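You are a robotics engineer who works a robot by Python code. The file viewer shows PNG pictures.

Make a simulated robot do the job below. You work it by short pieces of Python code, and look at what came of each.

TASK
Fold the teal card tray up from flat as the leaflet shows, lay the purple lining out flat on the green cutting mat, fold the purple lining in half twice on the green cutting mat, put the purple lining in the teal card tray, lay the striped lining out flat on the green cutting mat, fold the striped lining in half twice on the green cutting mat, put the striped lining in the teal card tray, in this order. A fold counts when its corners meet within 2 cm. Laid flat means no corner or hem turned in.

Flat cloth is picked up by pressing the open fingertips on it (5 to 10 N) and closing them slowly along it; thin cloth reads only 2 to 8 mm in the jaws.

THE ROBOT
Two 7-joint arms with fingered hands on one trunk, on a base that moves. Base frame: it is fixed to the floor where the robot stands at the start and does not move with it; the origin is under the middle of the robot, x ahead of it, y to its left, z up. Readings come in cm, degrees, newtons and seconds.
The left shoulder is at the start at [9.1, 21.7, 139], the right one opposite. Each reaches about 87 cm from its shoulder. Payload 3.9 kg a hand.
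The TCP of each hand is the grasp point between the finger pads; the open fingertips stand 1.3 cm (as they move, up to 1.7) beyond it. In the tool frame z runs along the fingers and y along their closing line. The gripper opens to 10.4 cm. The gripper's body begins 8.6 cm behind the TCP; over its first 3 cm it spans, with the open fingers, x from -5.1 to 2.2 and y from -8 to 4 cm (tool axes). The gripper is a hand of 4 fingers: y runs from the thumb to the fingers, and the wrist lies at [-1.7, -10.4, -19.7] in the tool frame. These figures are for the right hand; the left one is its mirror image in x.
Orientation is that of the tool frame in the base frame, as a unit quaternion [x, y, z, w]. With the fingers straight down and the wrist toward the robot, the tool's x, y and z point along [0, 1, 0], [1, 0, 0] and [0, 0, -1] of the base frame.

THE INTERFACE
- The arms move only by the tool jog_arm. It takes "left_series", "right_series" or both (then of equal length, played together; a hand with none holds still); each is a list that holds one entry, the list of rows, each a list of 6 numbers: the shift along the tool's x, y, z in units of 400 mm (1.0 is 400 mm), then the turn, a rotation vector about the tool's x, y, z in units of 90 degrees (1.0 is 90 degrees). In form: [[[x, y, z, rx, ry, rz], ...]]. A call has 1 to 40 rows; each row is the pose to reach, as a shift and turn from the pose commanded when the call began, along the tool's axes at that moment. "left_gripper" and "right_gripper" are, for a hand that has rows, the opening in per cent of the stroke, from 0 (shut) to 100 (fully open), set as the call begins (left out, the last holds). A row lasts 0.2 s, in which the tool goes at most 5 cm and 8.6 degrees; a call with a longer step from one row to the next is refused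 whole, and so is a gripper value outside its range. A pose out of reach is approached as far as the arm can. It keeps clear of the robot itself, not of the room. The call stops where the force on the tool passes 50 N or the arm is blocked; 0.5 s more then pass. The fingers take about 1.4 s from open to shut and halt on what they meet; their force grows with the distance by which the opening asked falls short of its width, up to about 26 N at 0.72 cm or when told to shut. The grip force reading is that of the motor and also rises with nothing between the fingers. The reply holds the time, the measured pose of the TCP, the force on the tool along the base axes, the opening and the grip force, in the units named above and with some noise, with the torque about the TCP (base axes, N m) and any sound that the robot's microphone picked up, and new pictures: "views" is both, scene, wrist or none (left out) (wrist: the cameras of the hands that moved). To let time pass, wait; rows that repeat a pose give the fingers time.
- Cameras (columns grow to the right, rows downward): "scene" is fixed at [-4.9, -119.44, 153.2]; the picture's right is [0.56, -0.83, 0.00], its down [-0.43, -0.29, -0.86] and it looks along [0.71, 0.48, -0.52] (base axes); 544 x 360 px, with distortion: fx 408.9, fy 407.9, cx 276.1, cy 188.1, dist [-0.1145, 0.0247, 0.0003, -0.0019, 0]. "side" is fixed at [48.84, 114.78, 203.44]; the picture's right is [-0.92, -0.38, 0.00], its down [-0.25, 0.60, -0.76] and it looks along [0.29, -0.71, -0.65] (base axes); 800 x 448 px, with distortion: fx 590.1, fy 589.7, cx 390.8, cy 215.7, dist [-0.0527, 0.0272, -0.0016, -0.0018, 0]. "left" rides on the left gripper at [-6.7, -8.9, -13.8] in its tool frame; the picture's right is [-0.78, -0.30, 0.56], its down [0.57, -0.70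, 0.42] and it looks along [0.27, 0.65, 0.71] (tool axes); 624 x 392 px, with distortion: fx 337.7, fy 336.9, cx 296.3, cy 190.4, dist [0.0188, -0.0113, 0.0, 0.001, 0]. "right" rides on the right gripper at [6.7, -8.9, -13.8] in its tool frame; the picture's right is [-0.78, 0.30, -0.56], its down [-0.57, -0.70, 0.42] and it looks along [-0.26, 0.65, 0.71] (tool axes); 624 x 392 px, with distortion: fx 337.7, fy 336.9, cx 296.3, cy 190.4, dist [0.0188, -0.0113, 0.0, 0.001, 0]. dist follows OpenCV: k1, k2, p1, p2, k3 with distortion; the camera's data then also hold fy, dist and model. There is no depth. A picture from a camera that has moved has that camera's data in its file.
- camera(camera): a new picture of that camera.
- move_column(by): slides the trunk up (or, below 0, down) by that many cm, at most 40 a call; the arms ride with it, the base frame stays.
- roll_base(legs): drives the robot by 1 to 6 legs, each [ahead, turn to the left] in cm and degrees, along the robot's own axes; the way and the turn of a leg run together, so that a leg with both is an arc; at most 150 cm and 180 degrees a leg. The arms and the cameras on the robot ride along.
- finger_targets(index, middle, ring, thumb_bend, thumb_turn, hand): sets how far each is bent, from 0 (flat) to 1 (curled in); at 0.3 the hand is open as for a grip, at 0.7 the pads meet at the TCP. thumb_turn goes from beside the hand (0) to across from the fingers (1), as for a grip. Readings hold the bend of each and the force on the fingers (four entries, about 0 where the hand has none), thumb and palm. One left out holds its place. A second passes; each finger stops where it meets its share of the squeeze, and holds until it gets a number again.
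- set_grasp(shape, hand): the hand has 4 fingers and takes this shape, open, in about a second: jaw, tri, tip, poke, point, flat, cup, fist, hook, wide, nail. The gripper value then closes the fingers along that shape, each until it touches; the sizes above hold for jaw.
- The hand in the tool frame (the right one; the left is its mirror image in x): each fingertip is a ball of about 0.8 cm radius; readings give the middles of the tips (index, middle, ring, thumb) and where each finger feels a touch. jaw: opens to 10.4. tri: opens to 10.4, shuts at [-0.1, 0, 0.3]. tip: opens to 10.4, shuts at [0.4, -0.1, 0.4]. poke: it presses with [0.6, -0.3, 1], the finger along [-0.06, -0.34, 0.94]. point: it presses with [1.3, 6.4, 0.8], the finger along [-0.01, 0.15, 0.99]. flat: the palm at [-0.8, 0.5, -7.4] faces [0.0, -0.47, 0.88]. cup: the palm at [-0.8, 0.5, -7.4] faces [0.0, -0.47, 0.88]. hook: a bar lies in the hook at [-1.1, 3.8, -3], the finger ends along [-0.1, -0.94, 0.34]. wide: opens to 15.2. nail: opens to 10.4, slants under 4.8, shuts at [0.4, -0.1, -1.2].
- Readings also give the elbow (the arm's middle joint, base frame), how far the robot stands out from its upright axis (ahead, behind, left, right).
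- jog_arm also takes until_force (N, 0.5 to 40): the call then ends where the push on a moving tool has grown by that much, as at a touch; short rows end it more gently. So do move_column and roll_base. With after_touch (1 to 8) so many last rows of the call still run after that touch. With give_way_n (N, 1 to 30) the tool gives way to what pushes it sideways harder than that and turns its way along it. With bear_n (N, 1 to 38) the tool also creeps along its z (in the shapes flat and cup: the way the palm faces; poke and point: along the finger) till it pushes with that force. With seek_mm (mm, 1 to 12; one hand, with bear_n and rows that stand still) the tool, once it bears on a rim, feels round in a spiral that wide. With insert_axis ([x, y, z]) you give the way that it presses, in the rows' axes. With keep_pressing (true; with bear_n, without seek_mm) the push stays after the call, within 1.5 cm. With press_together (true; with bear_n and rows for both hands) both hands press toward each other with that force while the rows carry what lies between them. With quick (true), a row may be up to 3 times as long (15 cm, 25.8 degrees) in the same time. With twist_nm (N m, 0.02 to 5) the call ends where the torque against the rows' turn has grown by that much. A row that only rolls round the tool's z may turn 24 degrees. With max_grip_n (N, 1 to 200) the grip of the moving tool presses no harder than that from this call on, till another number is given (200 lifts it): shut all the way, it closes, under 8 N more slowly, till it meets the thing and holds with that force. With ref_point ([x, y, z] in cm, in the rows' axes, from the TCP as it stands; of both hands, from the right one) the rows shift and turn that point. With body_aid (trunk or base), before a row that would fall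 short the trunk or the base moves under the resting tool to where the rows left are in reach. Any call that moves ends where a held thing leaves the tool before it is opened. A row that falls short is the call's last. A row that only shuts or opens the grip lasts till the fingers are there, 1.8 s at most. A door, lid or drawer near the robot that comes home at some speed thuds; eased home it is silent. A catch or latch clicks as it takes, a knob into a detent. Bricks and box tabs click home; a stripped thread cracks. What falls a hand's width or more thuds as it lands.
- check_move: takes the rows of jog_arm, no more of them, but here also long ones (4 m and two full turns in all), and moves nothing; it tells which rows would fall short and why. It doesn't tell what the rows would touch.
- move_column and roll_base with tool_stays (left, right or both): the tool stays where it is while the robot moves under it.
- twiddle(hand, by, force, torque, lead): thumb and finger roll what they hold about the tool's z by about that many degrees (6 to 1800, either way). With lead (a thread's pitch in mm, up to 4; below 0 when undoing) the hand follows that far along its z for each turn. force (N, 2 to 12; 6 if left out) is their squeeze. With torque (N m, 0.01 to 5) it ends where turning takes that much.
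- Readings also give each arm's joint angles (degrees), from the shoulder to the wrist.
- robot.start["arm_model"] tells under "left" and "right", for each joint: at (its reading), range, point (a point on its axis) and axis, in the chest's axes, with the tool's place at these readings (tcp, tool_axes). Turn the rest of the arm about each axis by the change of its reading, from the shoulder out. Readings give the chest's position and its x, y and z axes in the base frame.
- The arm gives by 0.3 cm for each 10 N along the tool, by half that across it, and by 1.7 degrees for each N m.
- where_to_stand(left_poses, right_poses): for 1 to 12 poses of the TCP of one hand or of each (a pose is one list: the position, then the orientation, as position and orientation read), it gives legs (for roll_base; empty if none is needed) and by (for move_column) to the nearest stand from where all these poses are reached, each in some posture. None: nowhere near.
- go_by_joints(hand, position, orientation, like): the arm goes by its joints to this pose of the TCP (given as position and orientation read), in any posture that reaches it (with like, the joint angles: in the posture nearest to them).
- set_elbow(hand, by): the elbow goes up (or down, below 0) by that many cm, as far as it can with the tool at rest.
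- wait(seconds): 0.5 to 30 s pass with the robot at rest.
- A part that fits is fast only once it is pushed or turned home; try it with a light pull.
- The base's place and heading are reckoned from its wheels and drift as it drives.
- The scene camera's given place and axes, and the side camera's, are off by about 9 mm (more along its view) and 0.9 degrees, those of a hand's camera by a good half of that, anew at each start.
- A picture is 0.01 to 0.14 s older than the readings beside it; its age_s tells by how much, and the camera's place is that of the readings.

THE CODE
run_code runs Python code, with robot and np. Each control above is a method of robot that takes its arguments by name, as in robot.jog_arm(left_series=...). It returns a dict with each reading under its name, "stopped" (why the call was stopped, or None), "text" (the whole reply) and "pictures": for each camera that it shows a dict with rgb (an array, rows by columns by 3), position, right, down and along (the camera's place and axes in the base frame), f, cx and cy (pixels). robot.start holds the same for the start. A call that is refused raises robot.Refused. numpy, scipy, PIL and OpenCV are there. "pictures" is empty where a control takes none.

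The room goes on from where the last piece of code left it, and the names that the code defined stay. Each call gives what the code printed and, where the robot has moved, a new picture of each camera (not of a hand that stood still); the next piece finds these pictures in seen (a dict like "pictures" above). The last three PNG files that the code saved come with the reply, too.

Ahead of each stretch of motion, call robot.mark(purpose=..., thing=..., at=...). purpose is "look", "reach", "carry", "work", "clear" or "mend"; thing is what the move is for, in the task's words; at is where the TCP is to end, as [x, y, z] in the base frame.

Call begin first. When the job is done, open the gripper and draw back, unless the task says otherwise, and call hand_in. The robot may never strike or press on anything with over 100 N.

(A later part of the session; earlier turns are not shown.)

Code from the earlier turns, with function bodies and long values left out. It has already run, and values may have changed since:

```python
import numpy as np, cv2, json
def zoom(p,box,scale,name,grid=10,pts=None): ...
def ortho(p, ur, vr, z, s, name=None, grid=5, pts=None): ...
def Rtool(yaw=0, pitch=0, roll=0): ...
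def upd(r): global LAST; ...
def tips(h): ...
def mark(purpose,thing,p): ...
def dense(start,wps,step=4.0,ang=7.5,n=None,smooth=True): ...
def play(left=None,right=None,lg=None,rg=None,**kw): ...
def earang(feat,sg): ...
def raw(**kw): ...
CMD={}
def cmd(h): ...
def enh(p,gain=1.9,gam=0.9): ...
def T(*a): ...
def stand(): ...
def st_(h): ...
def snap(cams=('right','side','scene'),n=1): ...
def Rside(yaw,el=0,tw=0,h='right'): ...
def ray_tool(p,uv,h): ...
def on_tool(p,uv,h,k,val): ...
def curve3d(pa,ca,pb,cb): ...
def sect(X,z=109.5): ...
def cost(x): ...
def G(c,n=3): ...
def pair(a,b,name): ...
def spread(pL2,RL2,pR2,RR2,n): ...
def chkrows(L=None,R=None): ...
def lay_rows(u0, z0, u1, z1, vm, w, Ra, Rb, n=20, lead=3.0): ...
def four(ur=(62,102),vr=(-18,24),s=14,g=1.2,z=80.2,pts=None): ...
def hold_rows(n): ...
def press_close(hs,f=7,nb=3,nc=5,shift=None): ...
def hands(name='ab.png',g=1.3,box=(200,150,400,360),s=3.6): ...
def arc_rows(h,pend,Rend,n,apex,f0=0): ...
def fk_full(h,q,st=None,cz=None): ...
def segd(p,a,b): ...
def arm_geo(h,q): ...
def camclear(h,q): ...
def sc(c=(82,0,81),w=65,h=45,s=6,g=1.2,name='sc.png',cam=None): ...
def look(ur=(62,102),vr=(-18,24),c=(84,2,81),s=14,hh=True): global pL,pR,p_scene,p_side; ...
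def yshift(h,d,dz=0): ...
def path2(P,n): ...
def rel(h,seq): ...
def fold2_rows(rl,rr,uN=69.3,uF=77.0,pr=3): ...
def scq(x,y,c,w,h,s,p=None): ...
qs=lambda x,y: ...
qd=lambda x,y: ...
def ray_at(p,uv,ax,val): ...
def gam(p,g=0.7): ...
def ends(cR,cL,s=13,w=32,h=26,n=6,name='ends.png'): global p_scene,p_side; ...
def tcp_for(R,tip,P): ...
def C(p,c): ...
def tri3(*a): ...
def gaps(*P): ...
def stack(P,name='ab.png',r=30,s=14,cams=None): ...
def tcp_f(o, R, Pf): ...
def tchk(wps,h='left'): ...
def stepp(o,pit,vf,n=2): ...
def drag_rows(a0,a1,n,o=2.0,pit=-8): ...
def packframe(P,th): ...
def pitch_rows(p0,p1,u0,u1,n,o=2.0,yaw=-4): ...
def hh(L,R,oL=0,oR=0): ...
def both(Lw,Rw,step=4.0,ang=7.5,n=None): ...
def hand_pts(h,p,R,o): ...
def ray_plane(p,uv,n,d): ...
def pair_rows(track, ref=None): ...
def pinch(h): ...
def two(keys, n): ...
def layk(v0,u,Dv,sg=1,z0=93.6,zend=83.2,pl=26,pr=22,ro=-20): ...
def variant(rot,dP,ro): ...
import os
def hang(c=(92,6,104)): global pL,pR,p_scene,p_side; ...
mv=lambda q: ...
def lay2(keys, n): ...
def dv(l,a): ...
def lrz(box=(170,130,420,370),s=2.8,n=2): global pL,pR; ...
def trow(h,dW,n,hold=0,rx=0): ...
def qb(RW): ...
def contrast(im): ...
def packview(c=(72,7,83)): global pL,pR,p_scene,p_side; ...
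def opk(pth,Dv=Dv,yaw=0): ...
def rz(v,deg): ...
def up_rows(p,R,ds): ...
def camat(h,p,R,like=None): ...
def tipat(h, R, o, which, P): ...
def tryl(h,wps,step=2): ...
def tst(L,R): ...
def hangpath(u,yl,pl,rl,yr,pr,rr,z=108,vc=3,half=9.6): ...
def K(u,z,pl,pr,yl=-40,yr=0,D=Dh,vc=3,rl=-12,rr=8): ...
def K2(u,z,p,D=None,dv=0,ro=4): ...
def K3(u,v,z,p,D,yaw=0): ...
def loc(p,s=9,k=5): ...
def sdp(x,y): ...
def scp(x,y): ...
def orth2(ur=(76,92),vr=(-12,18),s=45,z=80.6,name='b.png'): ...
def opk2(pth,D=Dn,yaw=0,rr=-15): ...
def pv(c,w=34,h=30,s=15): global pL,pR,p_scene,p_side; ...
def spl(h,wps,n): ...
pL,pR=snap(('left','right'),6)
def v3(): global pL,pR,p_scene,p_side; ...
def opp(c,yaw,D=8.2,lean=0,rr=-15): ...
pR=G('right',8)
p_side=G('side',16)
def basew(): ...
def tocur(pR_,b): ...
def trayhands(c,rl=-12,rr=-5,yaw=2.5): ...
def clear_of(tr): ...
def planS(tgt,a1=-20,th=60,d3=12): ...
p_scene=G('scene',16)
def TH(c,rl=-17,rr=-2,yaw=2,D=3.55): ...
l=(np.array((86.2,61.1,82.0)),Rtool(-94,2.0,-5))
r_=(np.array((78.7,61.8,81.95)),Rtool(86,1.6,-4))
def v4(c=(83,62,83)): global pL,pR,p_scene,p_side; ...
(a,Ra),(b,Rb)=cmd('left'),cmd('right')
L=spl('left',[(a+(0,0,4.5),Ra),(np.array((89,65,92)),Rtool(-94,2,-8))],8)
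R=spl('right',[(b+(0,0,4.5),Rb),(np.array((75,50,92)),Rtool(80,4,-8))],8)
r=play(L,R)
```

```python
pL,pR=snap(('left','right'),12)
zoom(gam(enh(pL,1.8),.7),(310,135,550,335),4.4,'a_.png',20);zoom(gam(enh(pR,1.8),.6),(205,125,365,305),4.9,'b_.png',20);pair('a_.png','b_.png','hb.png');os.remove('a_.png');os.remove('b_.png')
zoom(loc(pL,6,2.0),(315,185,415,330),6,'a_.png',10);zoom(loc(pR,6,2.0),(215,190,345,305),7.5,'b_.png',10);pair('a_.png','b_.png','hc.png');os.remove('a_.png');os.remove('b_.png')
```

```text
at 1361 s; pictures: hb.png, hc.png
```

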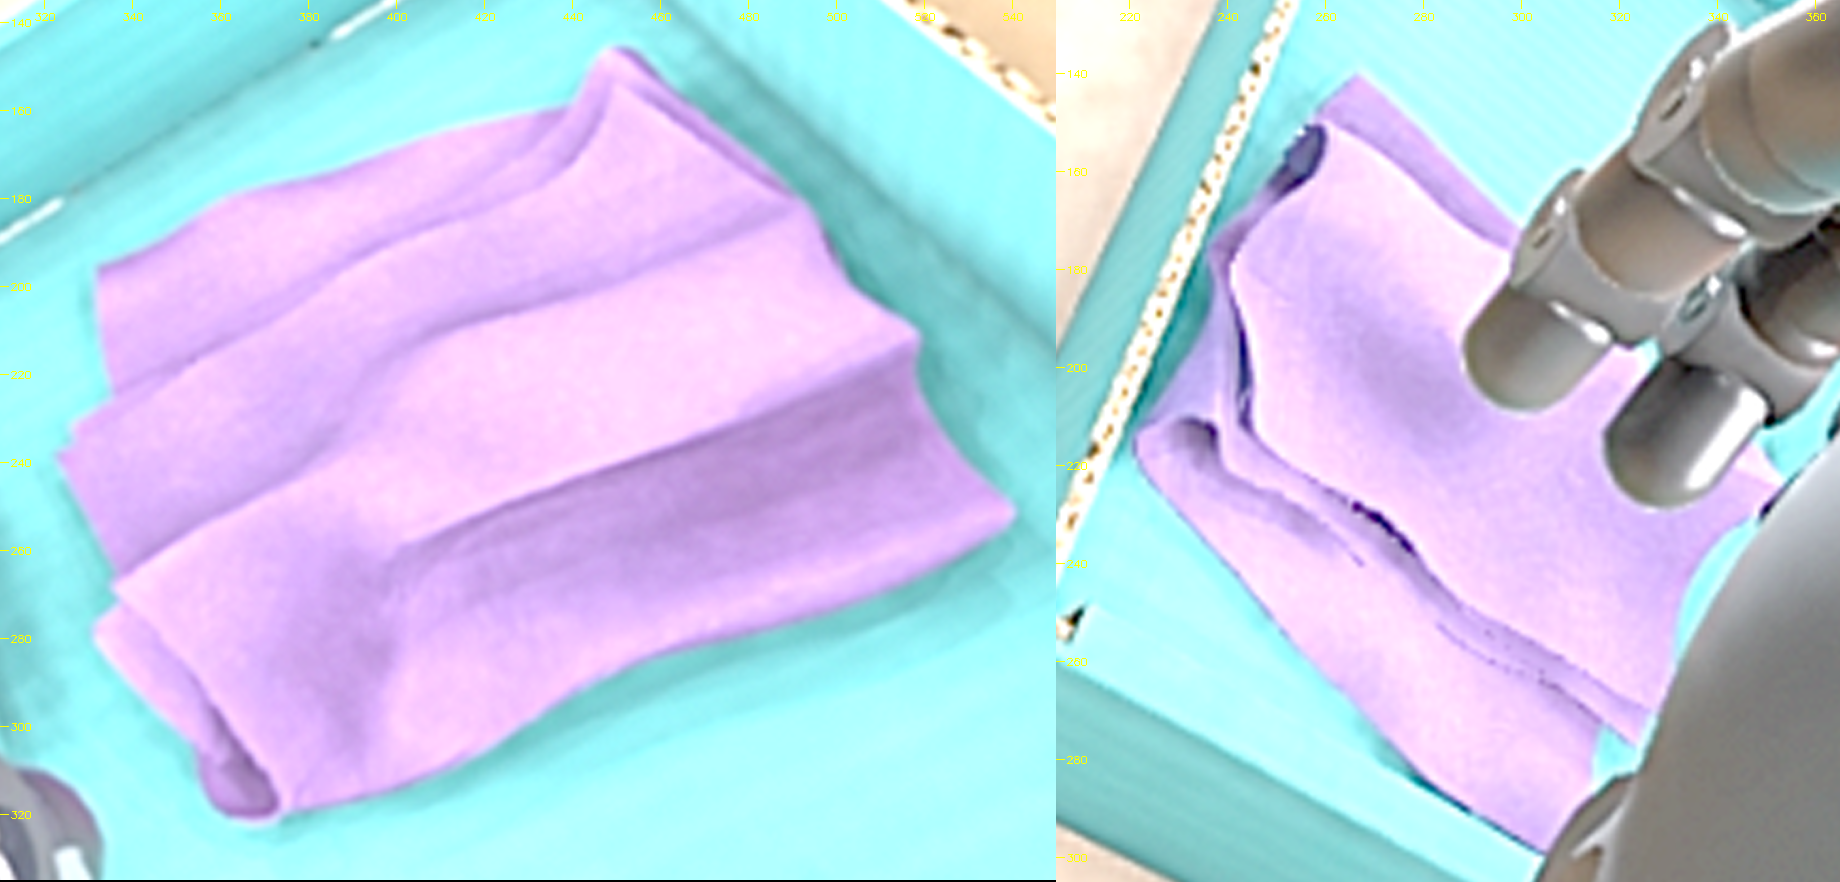

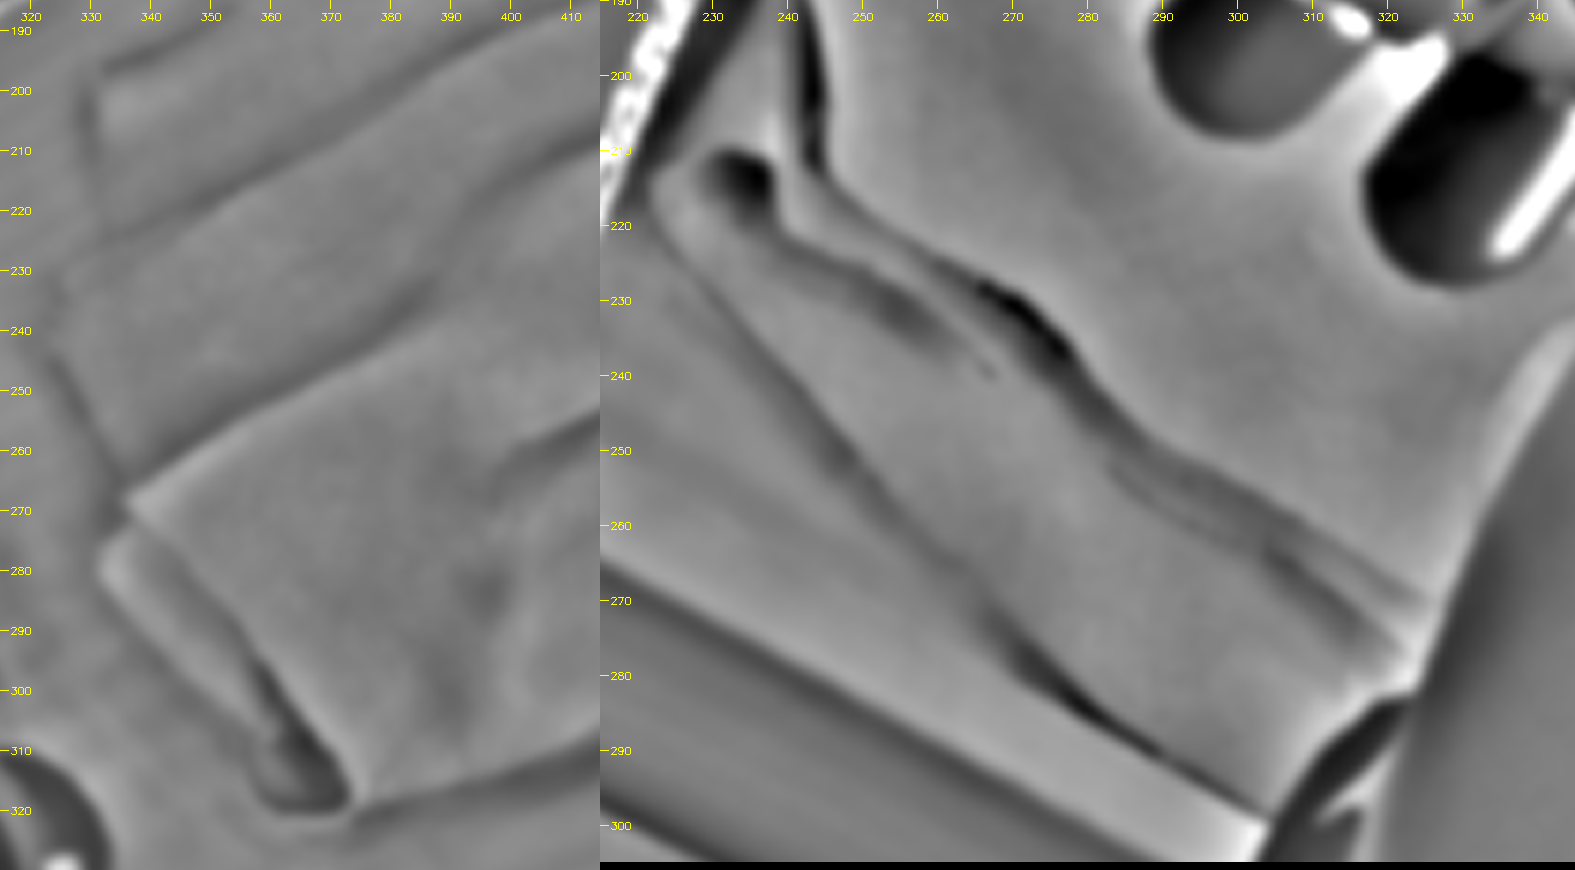

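```python
p_scene=G('scene',16);p_side=G('side',16)
print('far summit',T((pL,(337,268)),(pR,(352,222))),T((pL,(337,268)),(p_scene,(175.5,126))))
print('near summit',T((pL,(518,212)),(pR,(259,150))))
print('near nose',T((pL,(540,252)),(pR,(266,140))))
print('top corner',T((pL,(323,239)),(pR,(327,270))))
print('2nd corner',T((pL,(326,232)),(pR,(323,277))))
print('B corner',ray_at(pL,(332,196),2,80.5),ray_at(pL,(332,196),2,81.0),ray_at(pR,(304,299),2,80.5))
print('near hem low',T((pL,(450,146)),(pR,(221,215))),'top',T((pL,(450,155)),(pR,(244,213))))
print('far nose',ray_at(pL,(373,319),2,81),ray_at(pL,(373,319),2,82),ray_at(pL,(360,319),2,80.5))
zoom(gam(enh(pR,1.8),.6),(300,180,380,300),7.5,'a_.png',10);sc((83,62,82),w=22,h=16,s=20,g=1.6,name='b_.png');pair('a_.png','b_.png','hb.png');os.remove('a_.png');os.remove('b_.png')
```

```text
far summit (array([88.3, 62.7, 84.2]), array([[-3. , -0.4],
       [-1.6, -1.2]])) (array([87.8, 62.7, 83.6]), array([[ 5.2, -2. ],
       [ 0.9, -0.3]]))
near summit (array([76.2, 65.5, 82.5]), array([[-2.4,  0.3],
       [-0.7, -1.2]]))
near nose (array([77. , 68. , 81.9]), array([[-3.1,  0.3],
       [-0.7, -1.3]]))
top corner (array([88.5, 57.9, 80.9]), array([[-0.2, -0. ],
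       [-0.1, -0.1]]))
2nd corner (array([88.2, 57.2, 80.6]), array([[-1.7, -0.2],
       [-1.2, -1. ]]))
B corner [85.8 54.1 80.5] [85.8 54.5 81. ] [86.2 54.  80.5]
near hem low (array([75.1, 57.3, 81.3]), array([[ 0.6, -0.1],
       [ 0.3,  0.4]])) top (array([76.4, 58.3, 82.1]), array([[-5.8,  0.8],
       [-2.9, -3.9]]))
far nose [88.1 66.1 81. ] [87.9 66.4 82. ] [89.  65.4 80.5]
at 1361 s; pictures: hb.png
```

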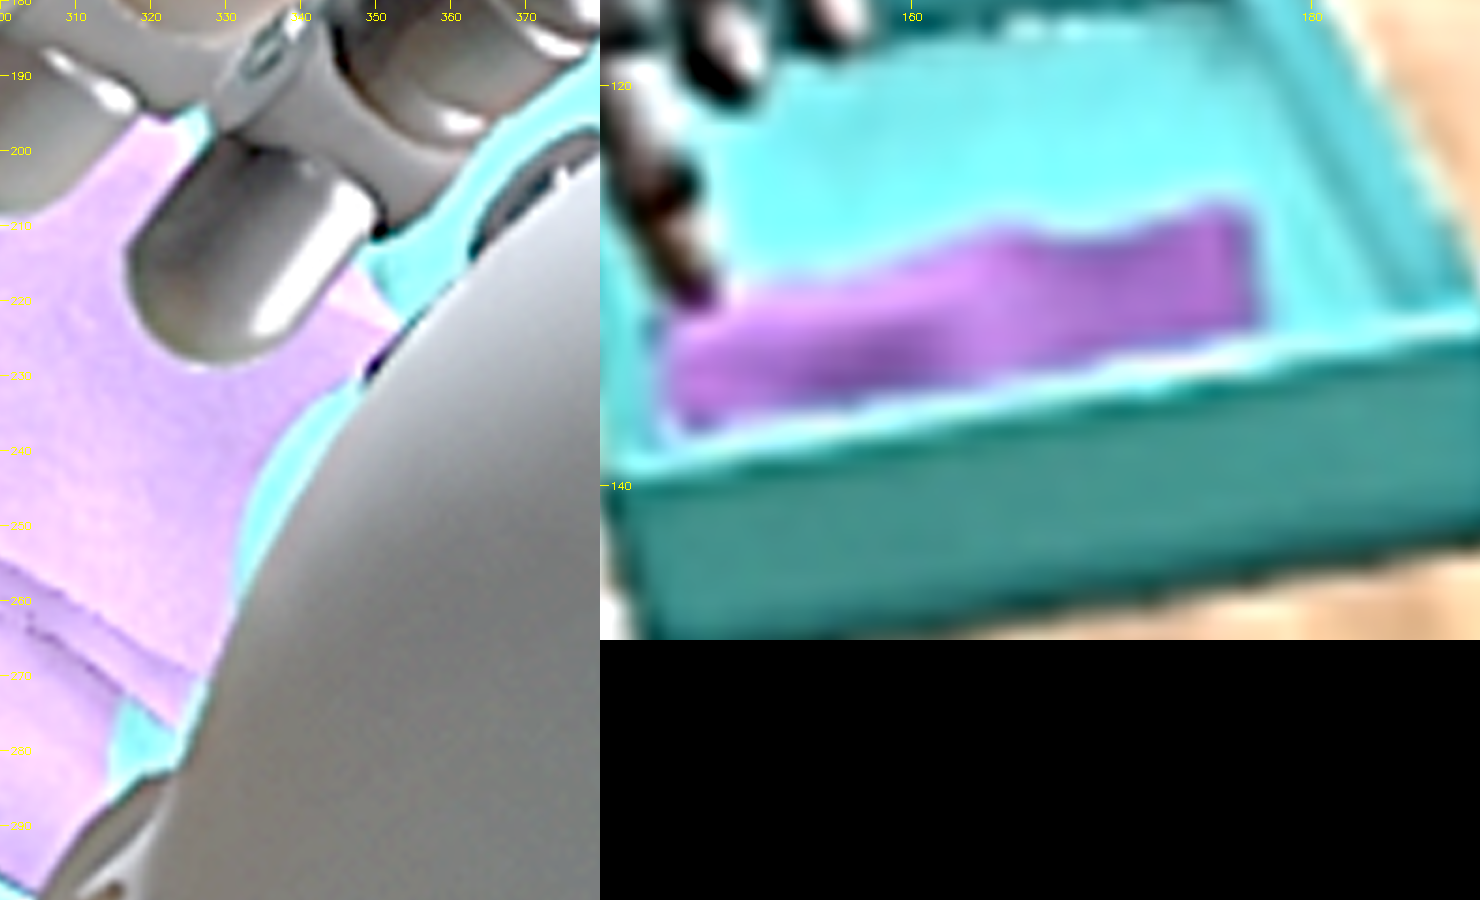

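```python
Rs_=Rtool(-116,-0.3,0);o=38
pts=[(88.6,67.6,86.5),(88.0,66.6,83.9),(87.2,64.9,81.75)]
wp=[(tipat('left',Rs_,o,'thumb',P),Rs_) for P in pts];print([np.round(w[0],1) for w in wp])
L=spl('left',wp,10)
assert chkrows(L);print(hh(L,[cmd('right')]*len(L),4,6.3),hh(L[-1:],[cmd('right')],10,6.3))
mark('mend','purple lining',wp[-1][0])
r=play(L,lg=o);st_('left')
r=raw(left_series=hold_rows(3),bear_n=6);CMD['left']=None;st_('left');print(tips('left'))
def v4(c=(83,62,83)):
    global pL,pR,p_side,p_scene
    pL,pR,p_side,p_scene=snap(('left','right','side','scene'),6)
    zoom(gam(enh(pR,1.8),.6),(205,125,365,315),4.8,'a_.png',20);zoom(gam(enh(pL,1.5),.65),(230,100,580,392),3,'b_.png',20);pair('a_.png','b_.png','hb.png');os.remove('a_.png');os.remove('b_.png')
v4()
```

```text
[array([87.4, 65.1, 86.7]), array([86.8, 64.1, 84.1]), array([86. , 62.4, 82. ])]
[(9.0, 3, 19), (8.7, 3, 19), (8.5, 3, 19), (8.3, 3, 18), (8.2, 3, 17), (8.2, 5, 17), (8.0, 6, 17), (7.5, 7, 17), (6.9, 7, 17), (6.3, 7, 16)] [(5.4, 5, 16)]
  > stops so far: 3, the hardest at 80 N
left 1363.5 None p [85.92 62.18 82.05] F [-0.1 -0.1 -0.4] open 3.93 grip 0.0 ff [0.0, 0.0, 0.0, 0.1, 0.0, 0.1] bend [0.55, 0.55, 0.55, 0.54, 1.0]
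  > stops so far: 3, the hardest at 80 N
left 1364.6 None p [86.07 62.1  81.74] F [ 0.1 -0.3  4.7] open 4.02 grip 0.0 ff [0.0, 0.0, 0.1, 0.0, 0.0, 0.0] bend [0.55, 0.55, 0.55, 0.54, 1.0]
[[84.06149986 60.02322945 81.35364588]
 [85.88592859 59.22442114 81.33736442]
 [87.71570776 58.20948024 81.69021448]
 [87.29471777 64.58783961 81.51500264]]
at 1365 s; pictures: scene, left, side, hb.png
```

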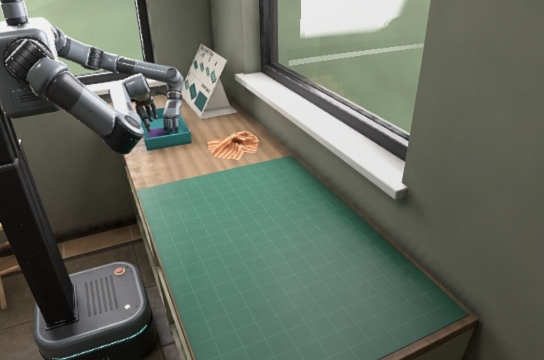

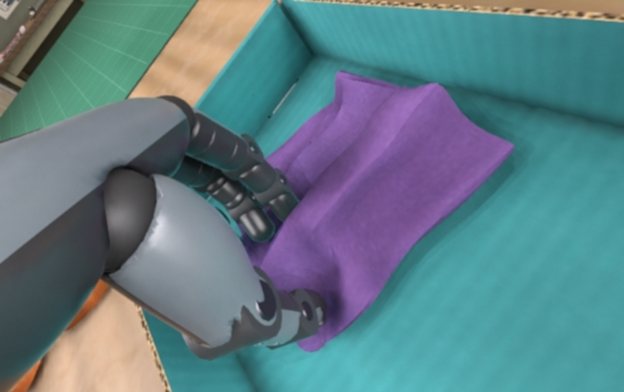

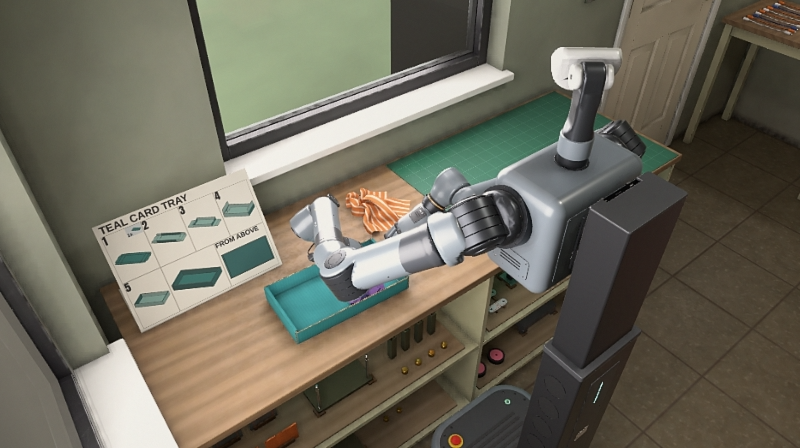

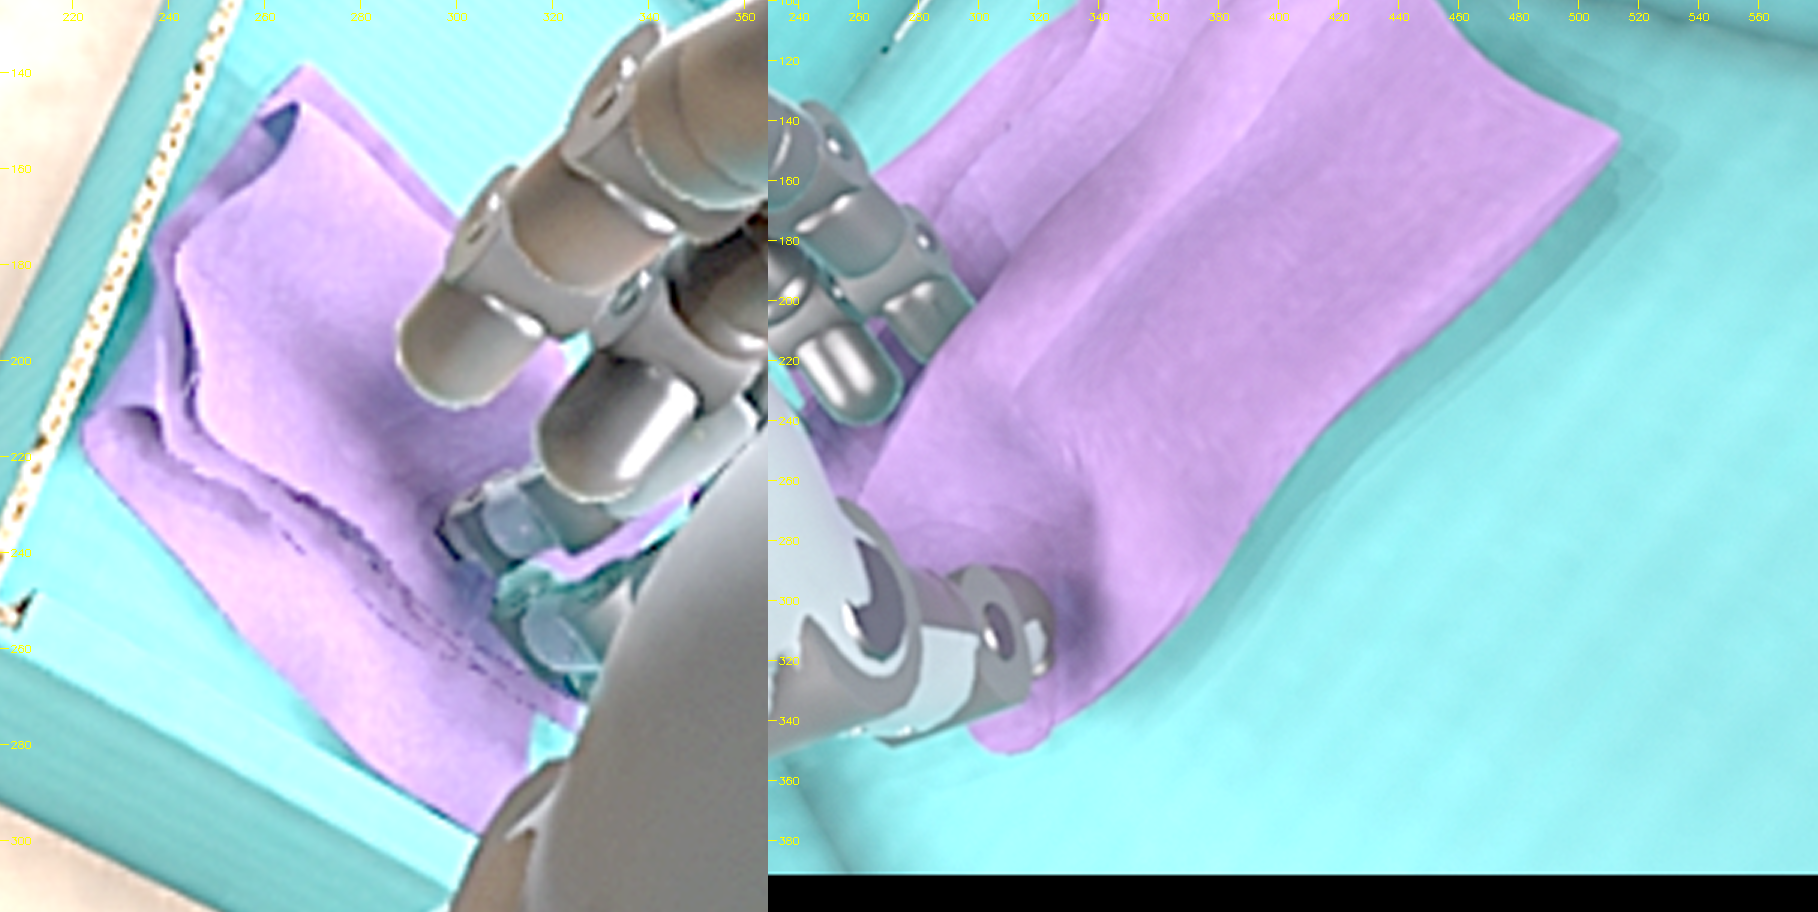

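```python
r=raw(left_series=trow('left',(0,0,0),2,1,rx=-1.3),bear_n=7.5);CMD['left']=None;st_('left');print(tips('left'))
r=upd(robot.finger_targets(index=0.41,middle=0.41,ring=0.41,hand='left'));st_('left');print(tips('left'));v4()
```

```text
> stops so far: 3, the hardest at 80 N
left 1365.8 None p [86.1  62.1  81.76] F [-1.2  1.4  5.8] open 3.87 grip 0.1 ff [0.0, 0.0, 0.0, 0.0, 0.0, 0.0] bend [0.55, 0.55, 0.55, 0.55, 1.0]
[[84.08244051 60.02086029 81.40203097]
 [85.91747107 59.06104364 81.39818275]
 [87.73785911 58.21050425 81.7436826 ]
 [87.31619415 64.58677305 81.50536581]]
left 1366.9 None p [86.12 62.09 81.71] F [-1.6  1.2  6.8] open 5.92 grip 0.0 ff [0.0, 0.0, 0.1, 0.0, 0.0, 0.1] bend [0.41, 0.42, 0.41, 0.53, 1.0]
[[83.16104594 58.50186297 81.34793082]
 [85.31875759 57.63496128 81.40504375]
 [87.22011216 56.56251444 81.74505638]
 [87.44059377 64.65251121 81.40706209]]
at 1367 s; pictures: scene, left, side, hb.png
```

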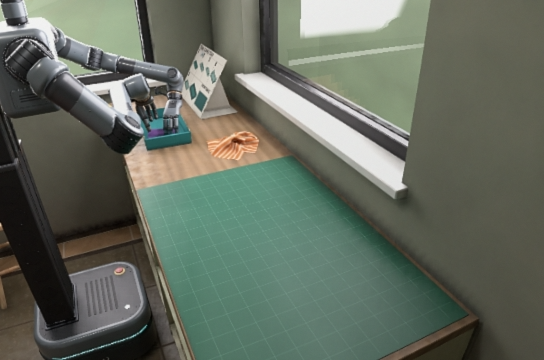

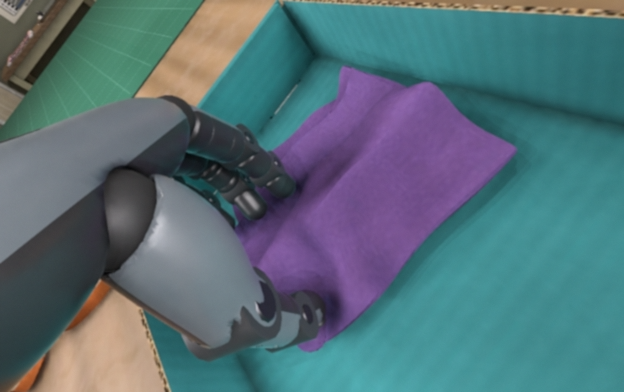

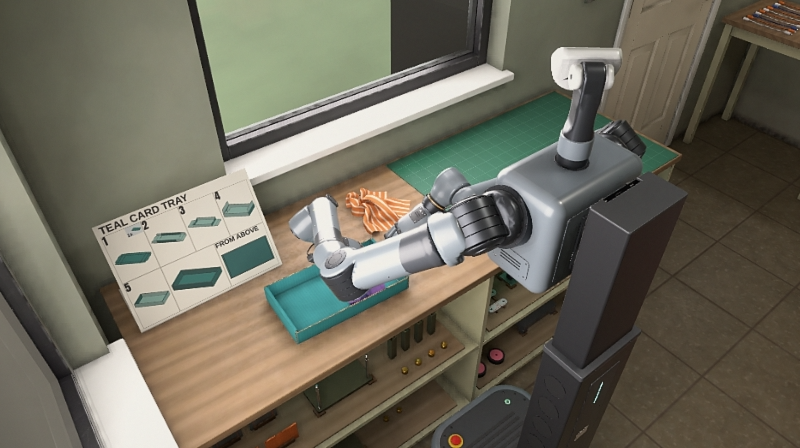

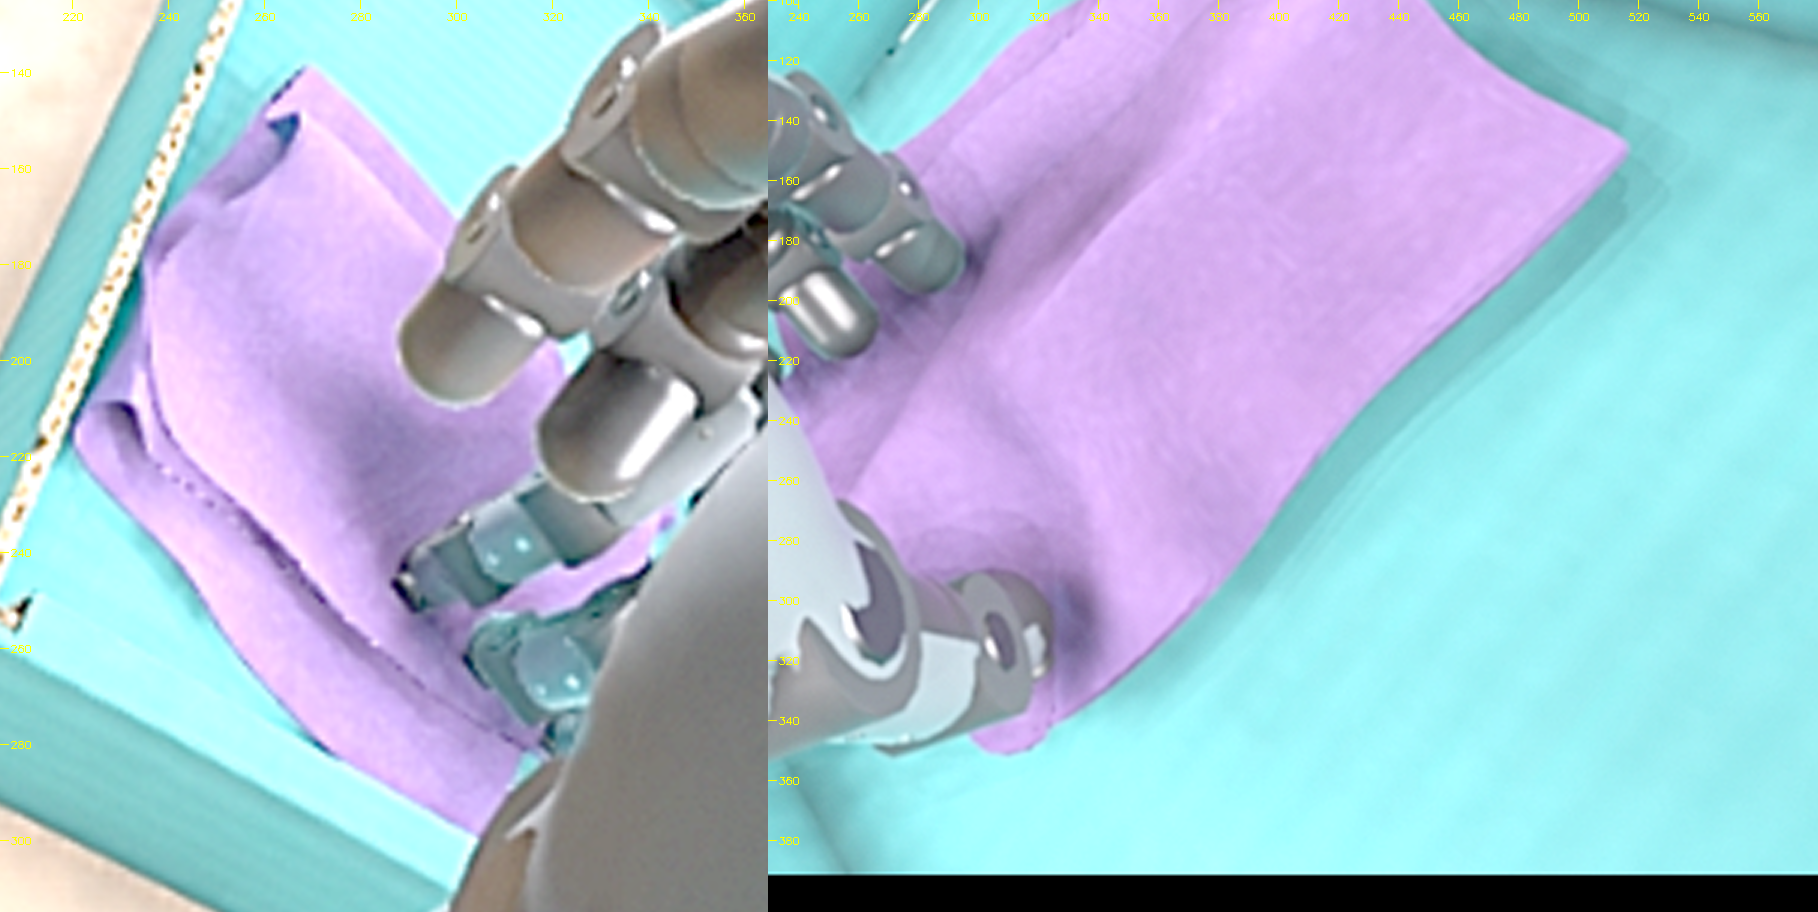

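```python
r=upd(robot.finger_targets(index=0.27,middle=0.27,ring=0.37,hand='left'));st_('left');print(tips('left'));v4()
```

```text
left 1368.2 None p [86.08 62.02 81.66] F [-0.   0.4  5. ] open 7.54 grip 0.0 ff [0.1, 0.0, 0.0, 0.1, 0.0, 0.1] bend [0.3, 0.27, 0.37, 0.53, 1.0]
[[82.33824018 57.02545907 81.46885778]
 [84.23261325 55.75142237 81.38960425]
 [86.91660569 56.06463278 81.68790584]
 [87.40062184 64.58401735 81.36992025]]
at 1368 s; pictures: scene, left, side, hb.png
```

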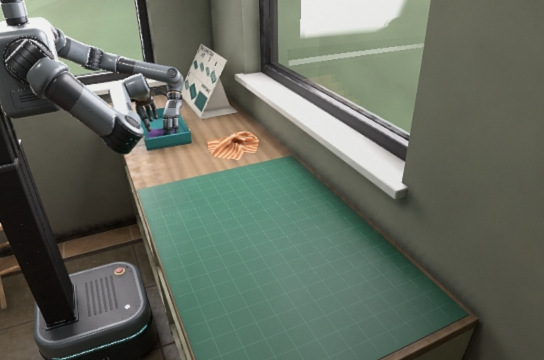

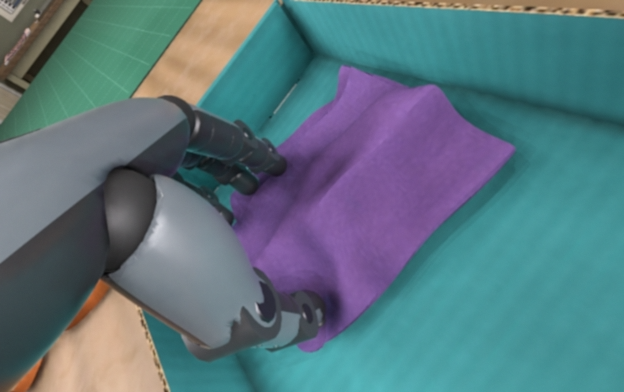

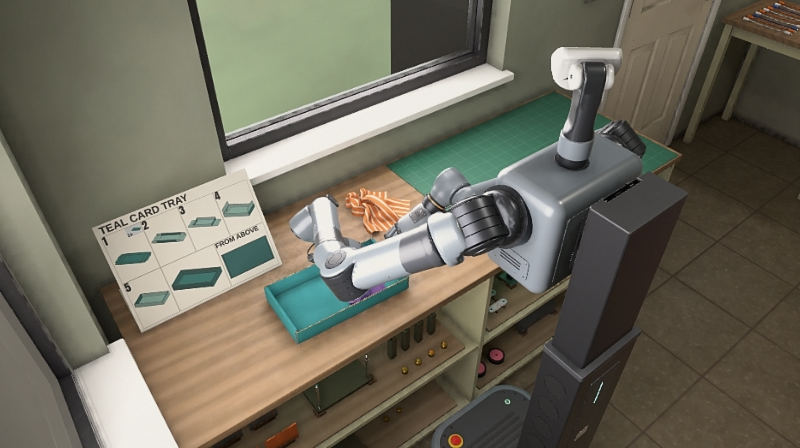

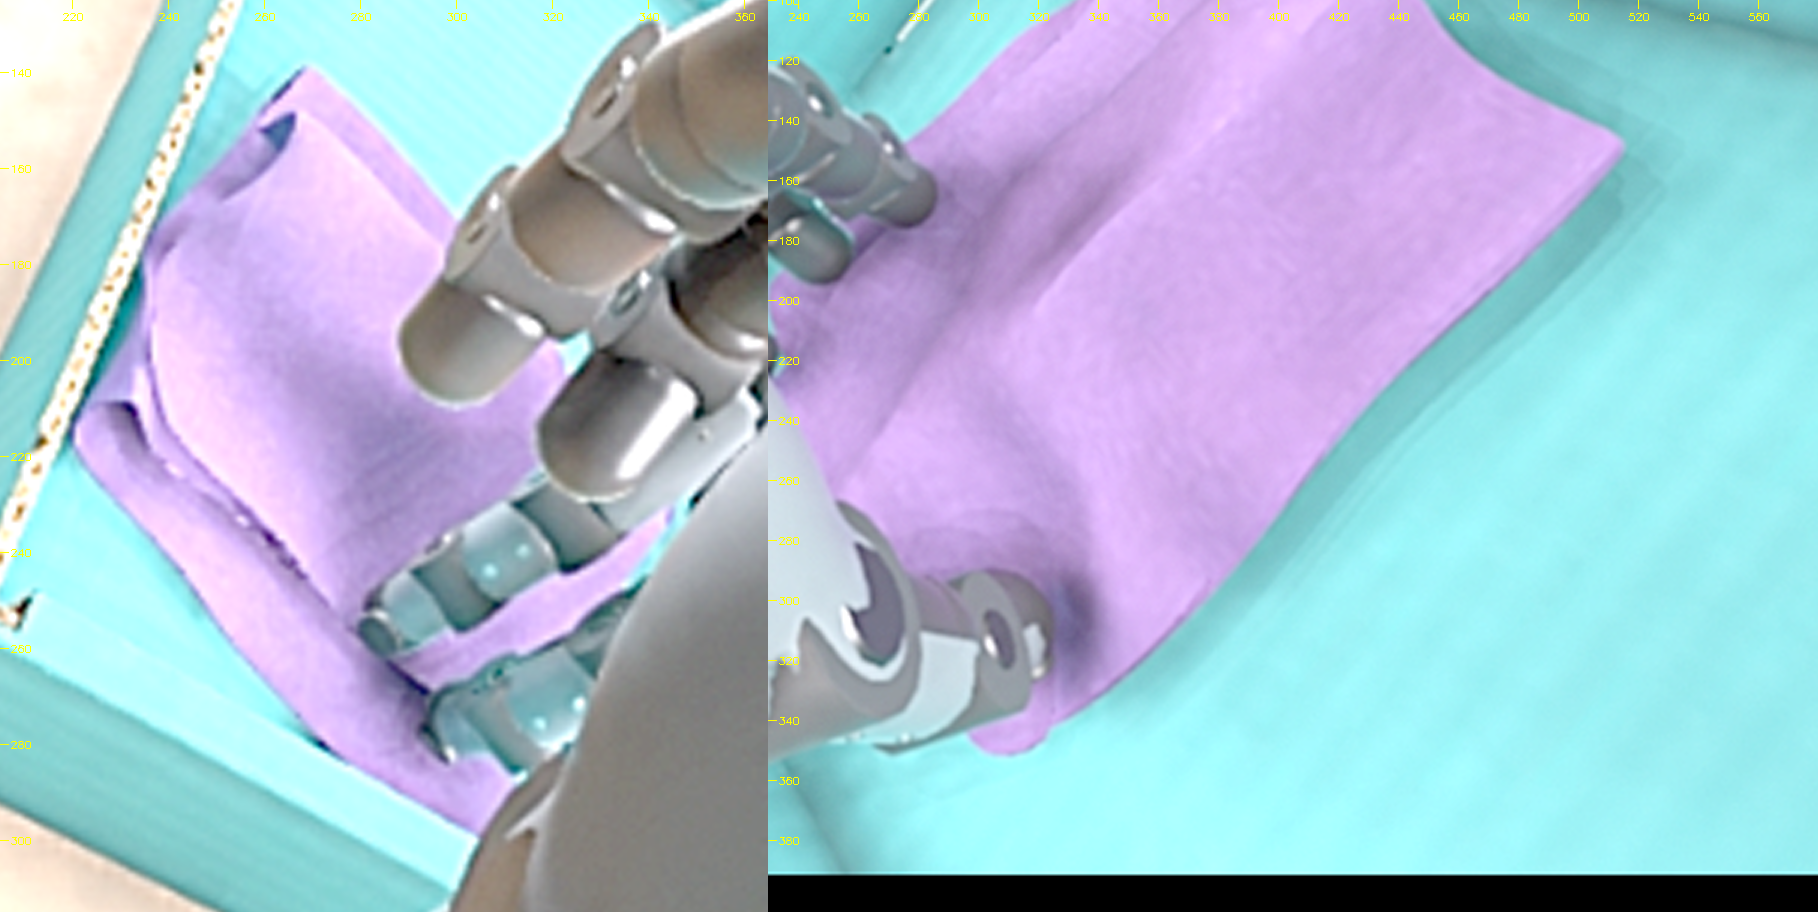

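```python
CMD['left']=None;a,Ra=cmd('left')
mark('clear','purple lining',(89,66,91))
L=spl('left',[(a+(0,0.2,3),Ra),(np.array((89,65.5,91)),Rtool(-100,0,-3))],7)
assert chkrows(L);r=play(L);st_('left')
def v5():
    global pL,pR
    pL,pR=snap(('left','right'),10)
    zoom(gam(enh(pL,1.8),.7),(300,110,570,350),3.7,'a_.png',20);zoom(gam(enh(pR,1.8),.6),(205,125,365,305),4.9,'b_.png',20);pair('a_.png','b_.png','hb.png')
    ortho(gam(enh(pR,1.7),.6),(72,94),(50,72),80.7,36,'a_.png',2);ortho(gam(enh(pL,1.7),.6),(72,94),(50,72),80.7,36,'b_.png',2);pair('a_.png','b_.png','o.png');os.remove('a_.png');os.remove('b_.png')
v5()
```

```text
> stops so far: 3, the hardest at 80 N
  > stopped in row 3 (left hand): the held thing left the tool; the commanded pose is now the measured one
left 1369.1 stopped in row 3 (left hand): the held thing left the tool; the commanded pose is now the measured one p [86.03 62.09 82.5 ] F [-0.2 -0.4  0.2] open 7.79 grip 0.1 ff [0.1, 0.0, 0.0, 0.1, 0.0, 0.0] bend [0.27, 0.27, 0.37, 0.58, 1.0]
at 1369 s; pictures: scene, left, side, hb.png, o.png
```

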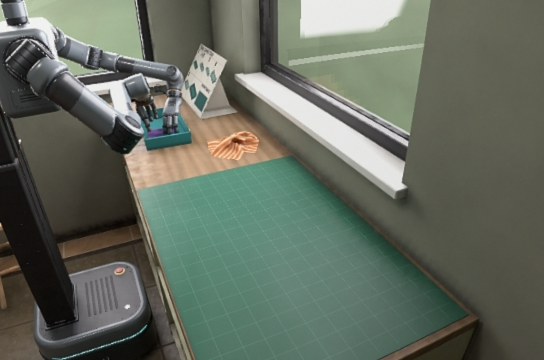

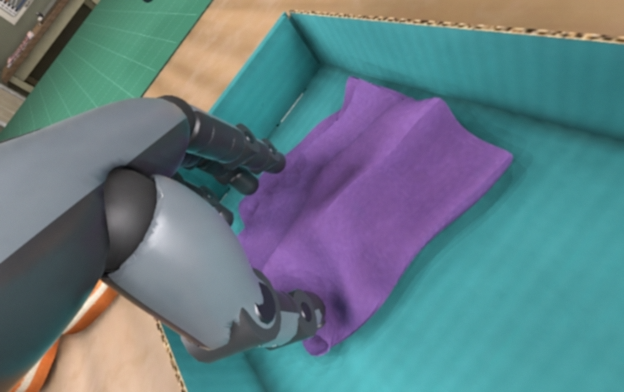

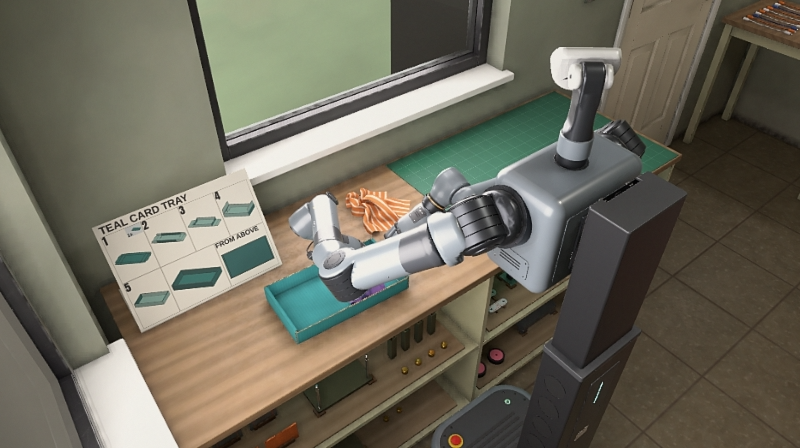

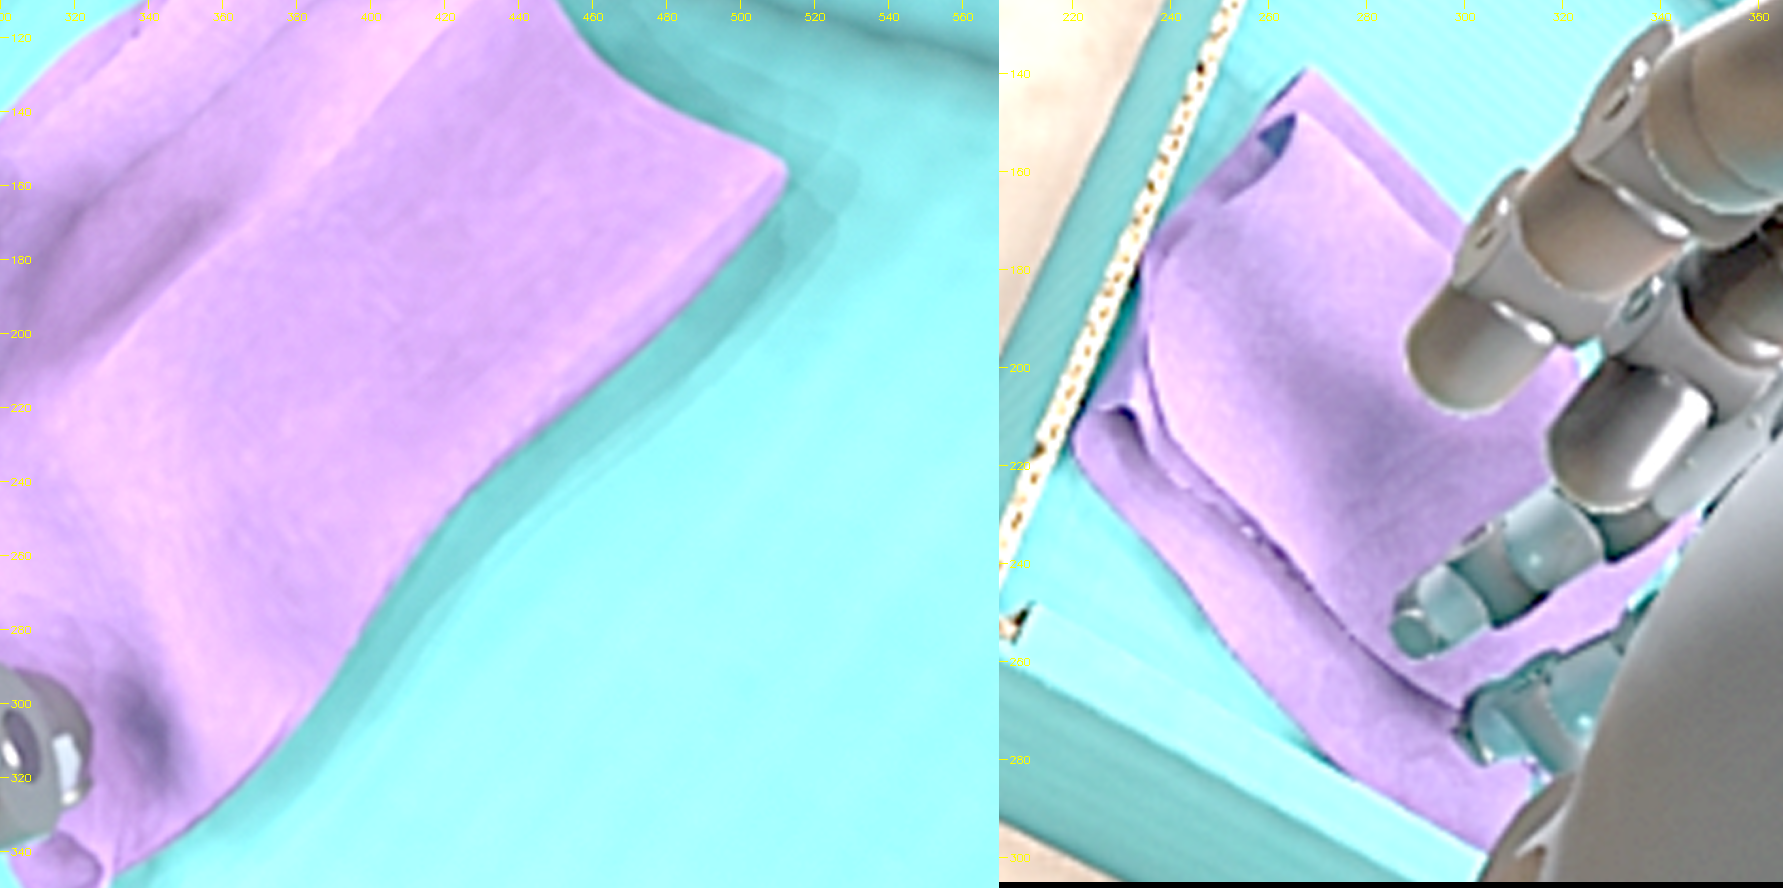

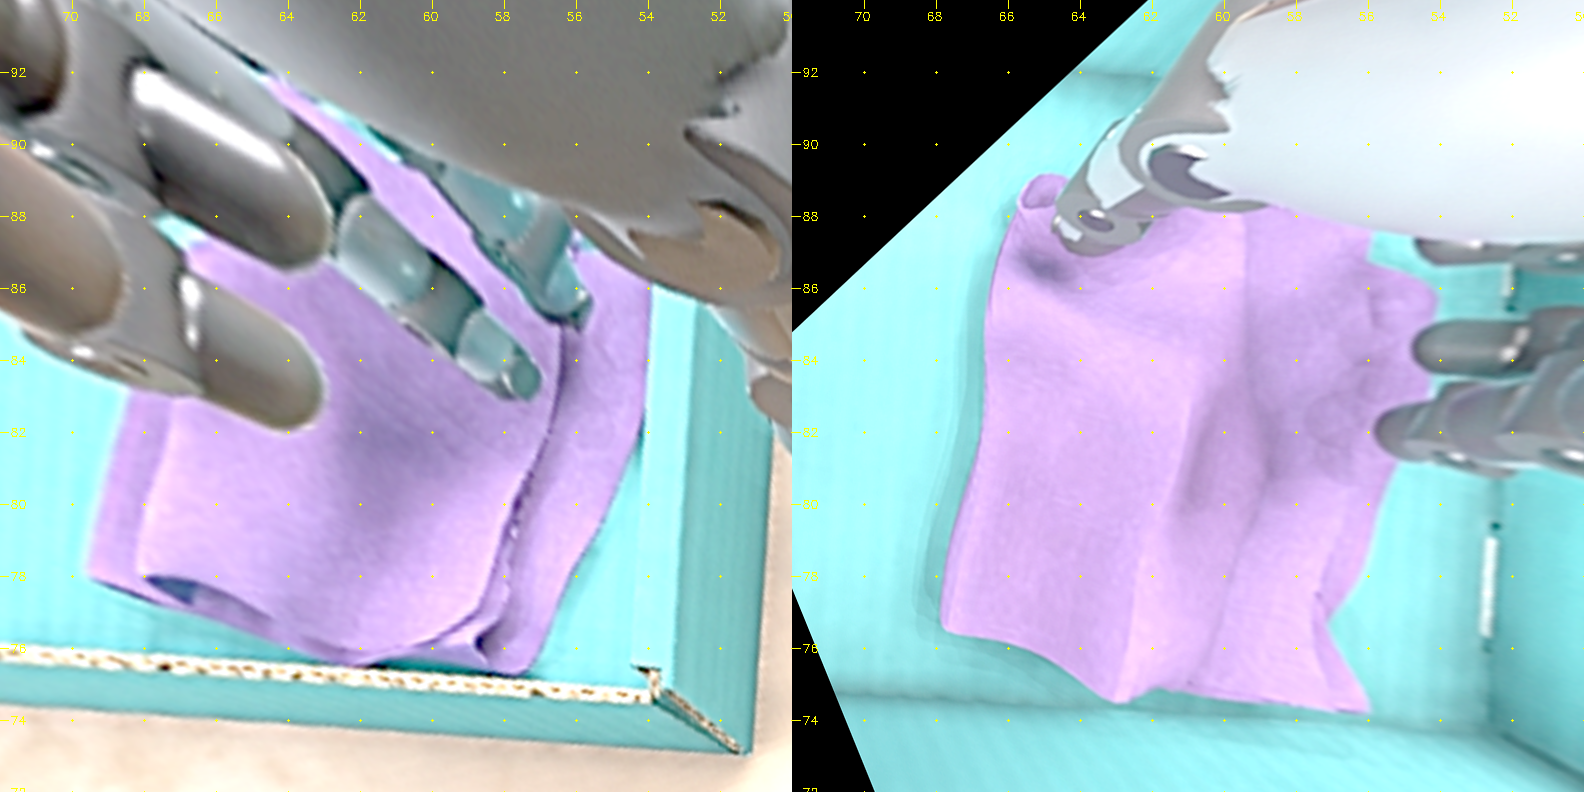

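```python
CMD['left']=None;a,Ra=cmd('left')
L=spl('left',[(a+(0.1,0.3,2),Ra),(np.array((88.6,65.0,88.5)),Rtool(-112,0,-1))],6)
assert chkrows(L);r=play(L,lg=38);st_('left');v5()
```

```text
> stops so far: 3, the hardest at 80 N
left 1370.9 None p [88.54 65.01 88.8 ] F [ 0.5 -0.2  0.6] open 3.95 grip 0.1 ff [0.0, 0.0, 0.1, 0.0, 0.0, 0.0] bend [0.55, 0.55, 0.55, 0.55, 1.0]
at 1371 s; pictures: scene, left, side, hb.png, o.png
```

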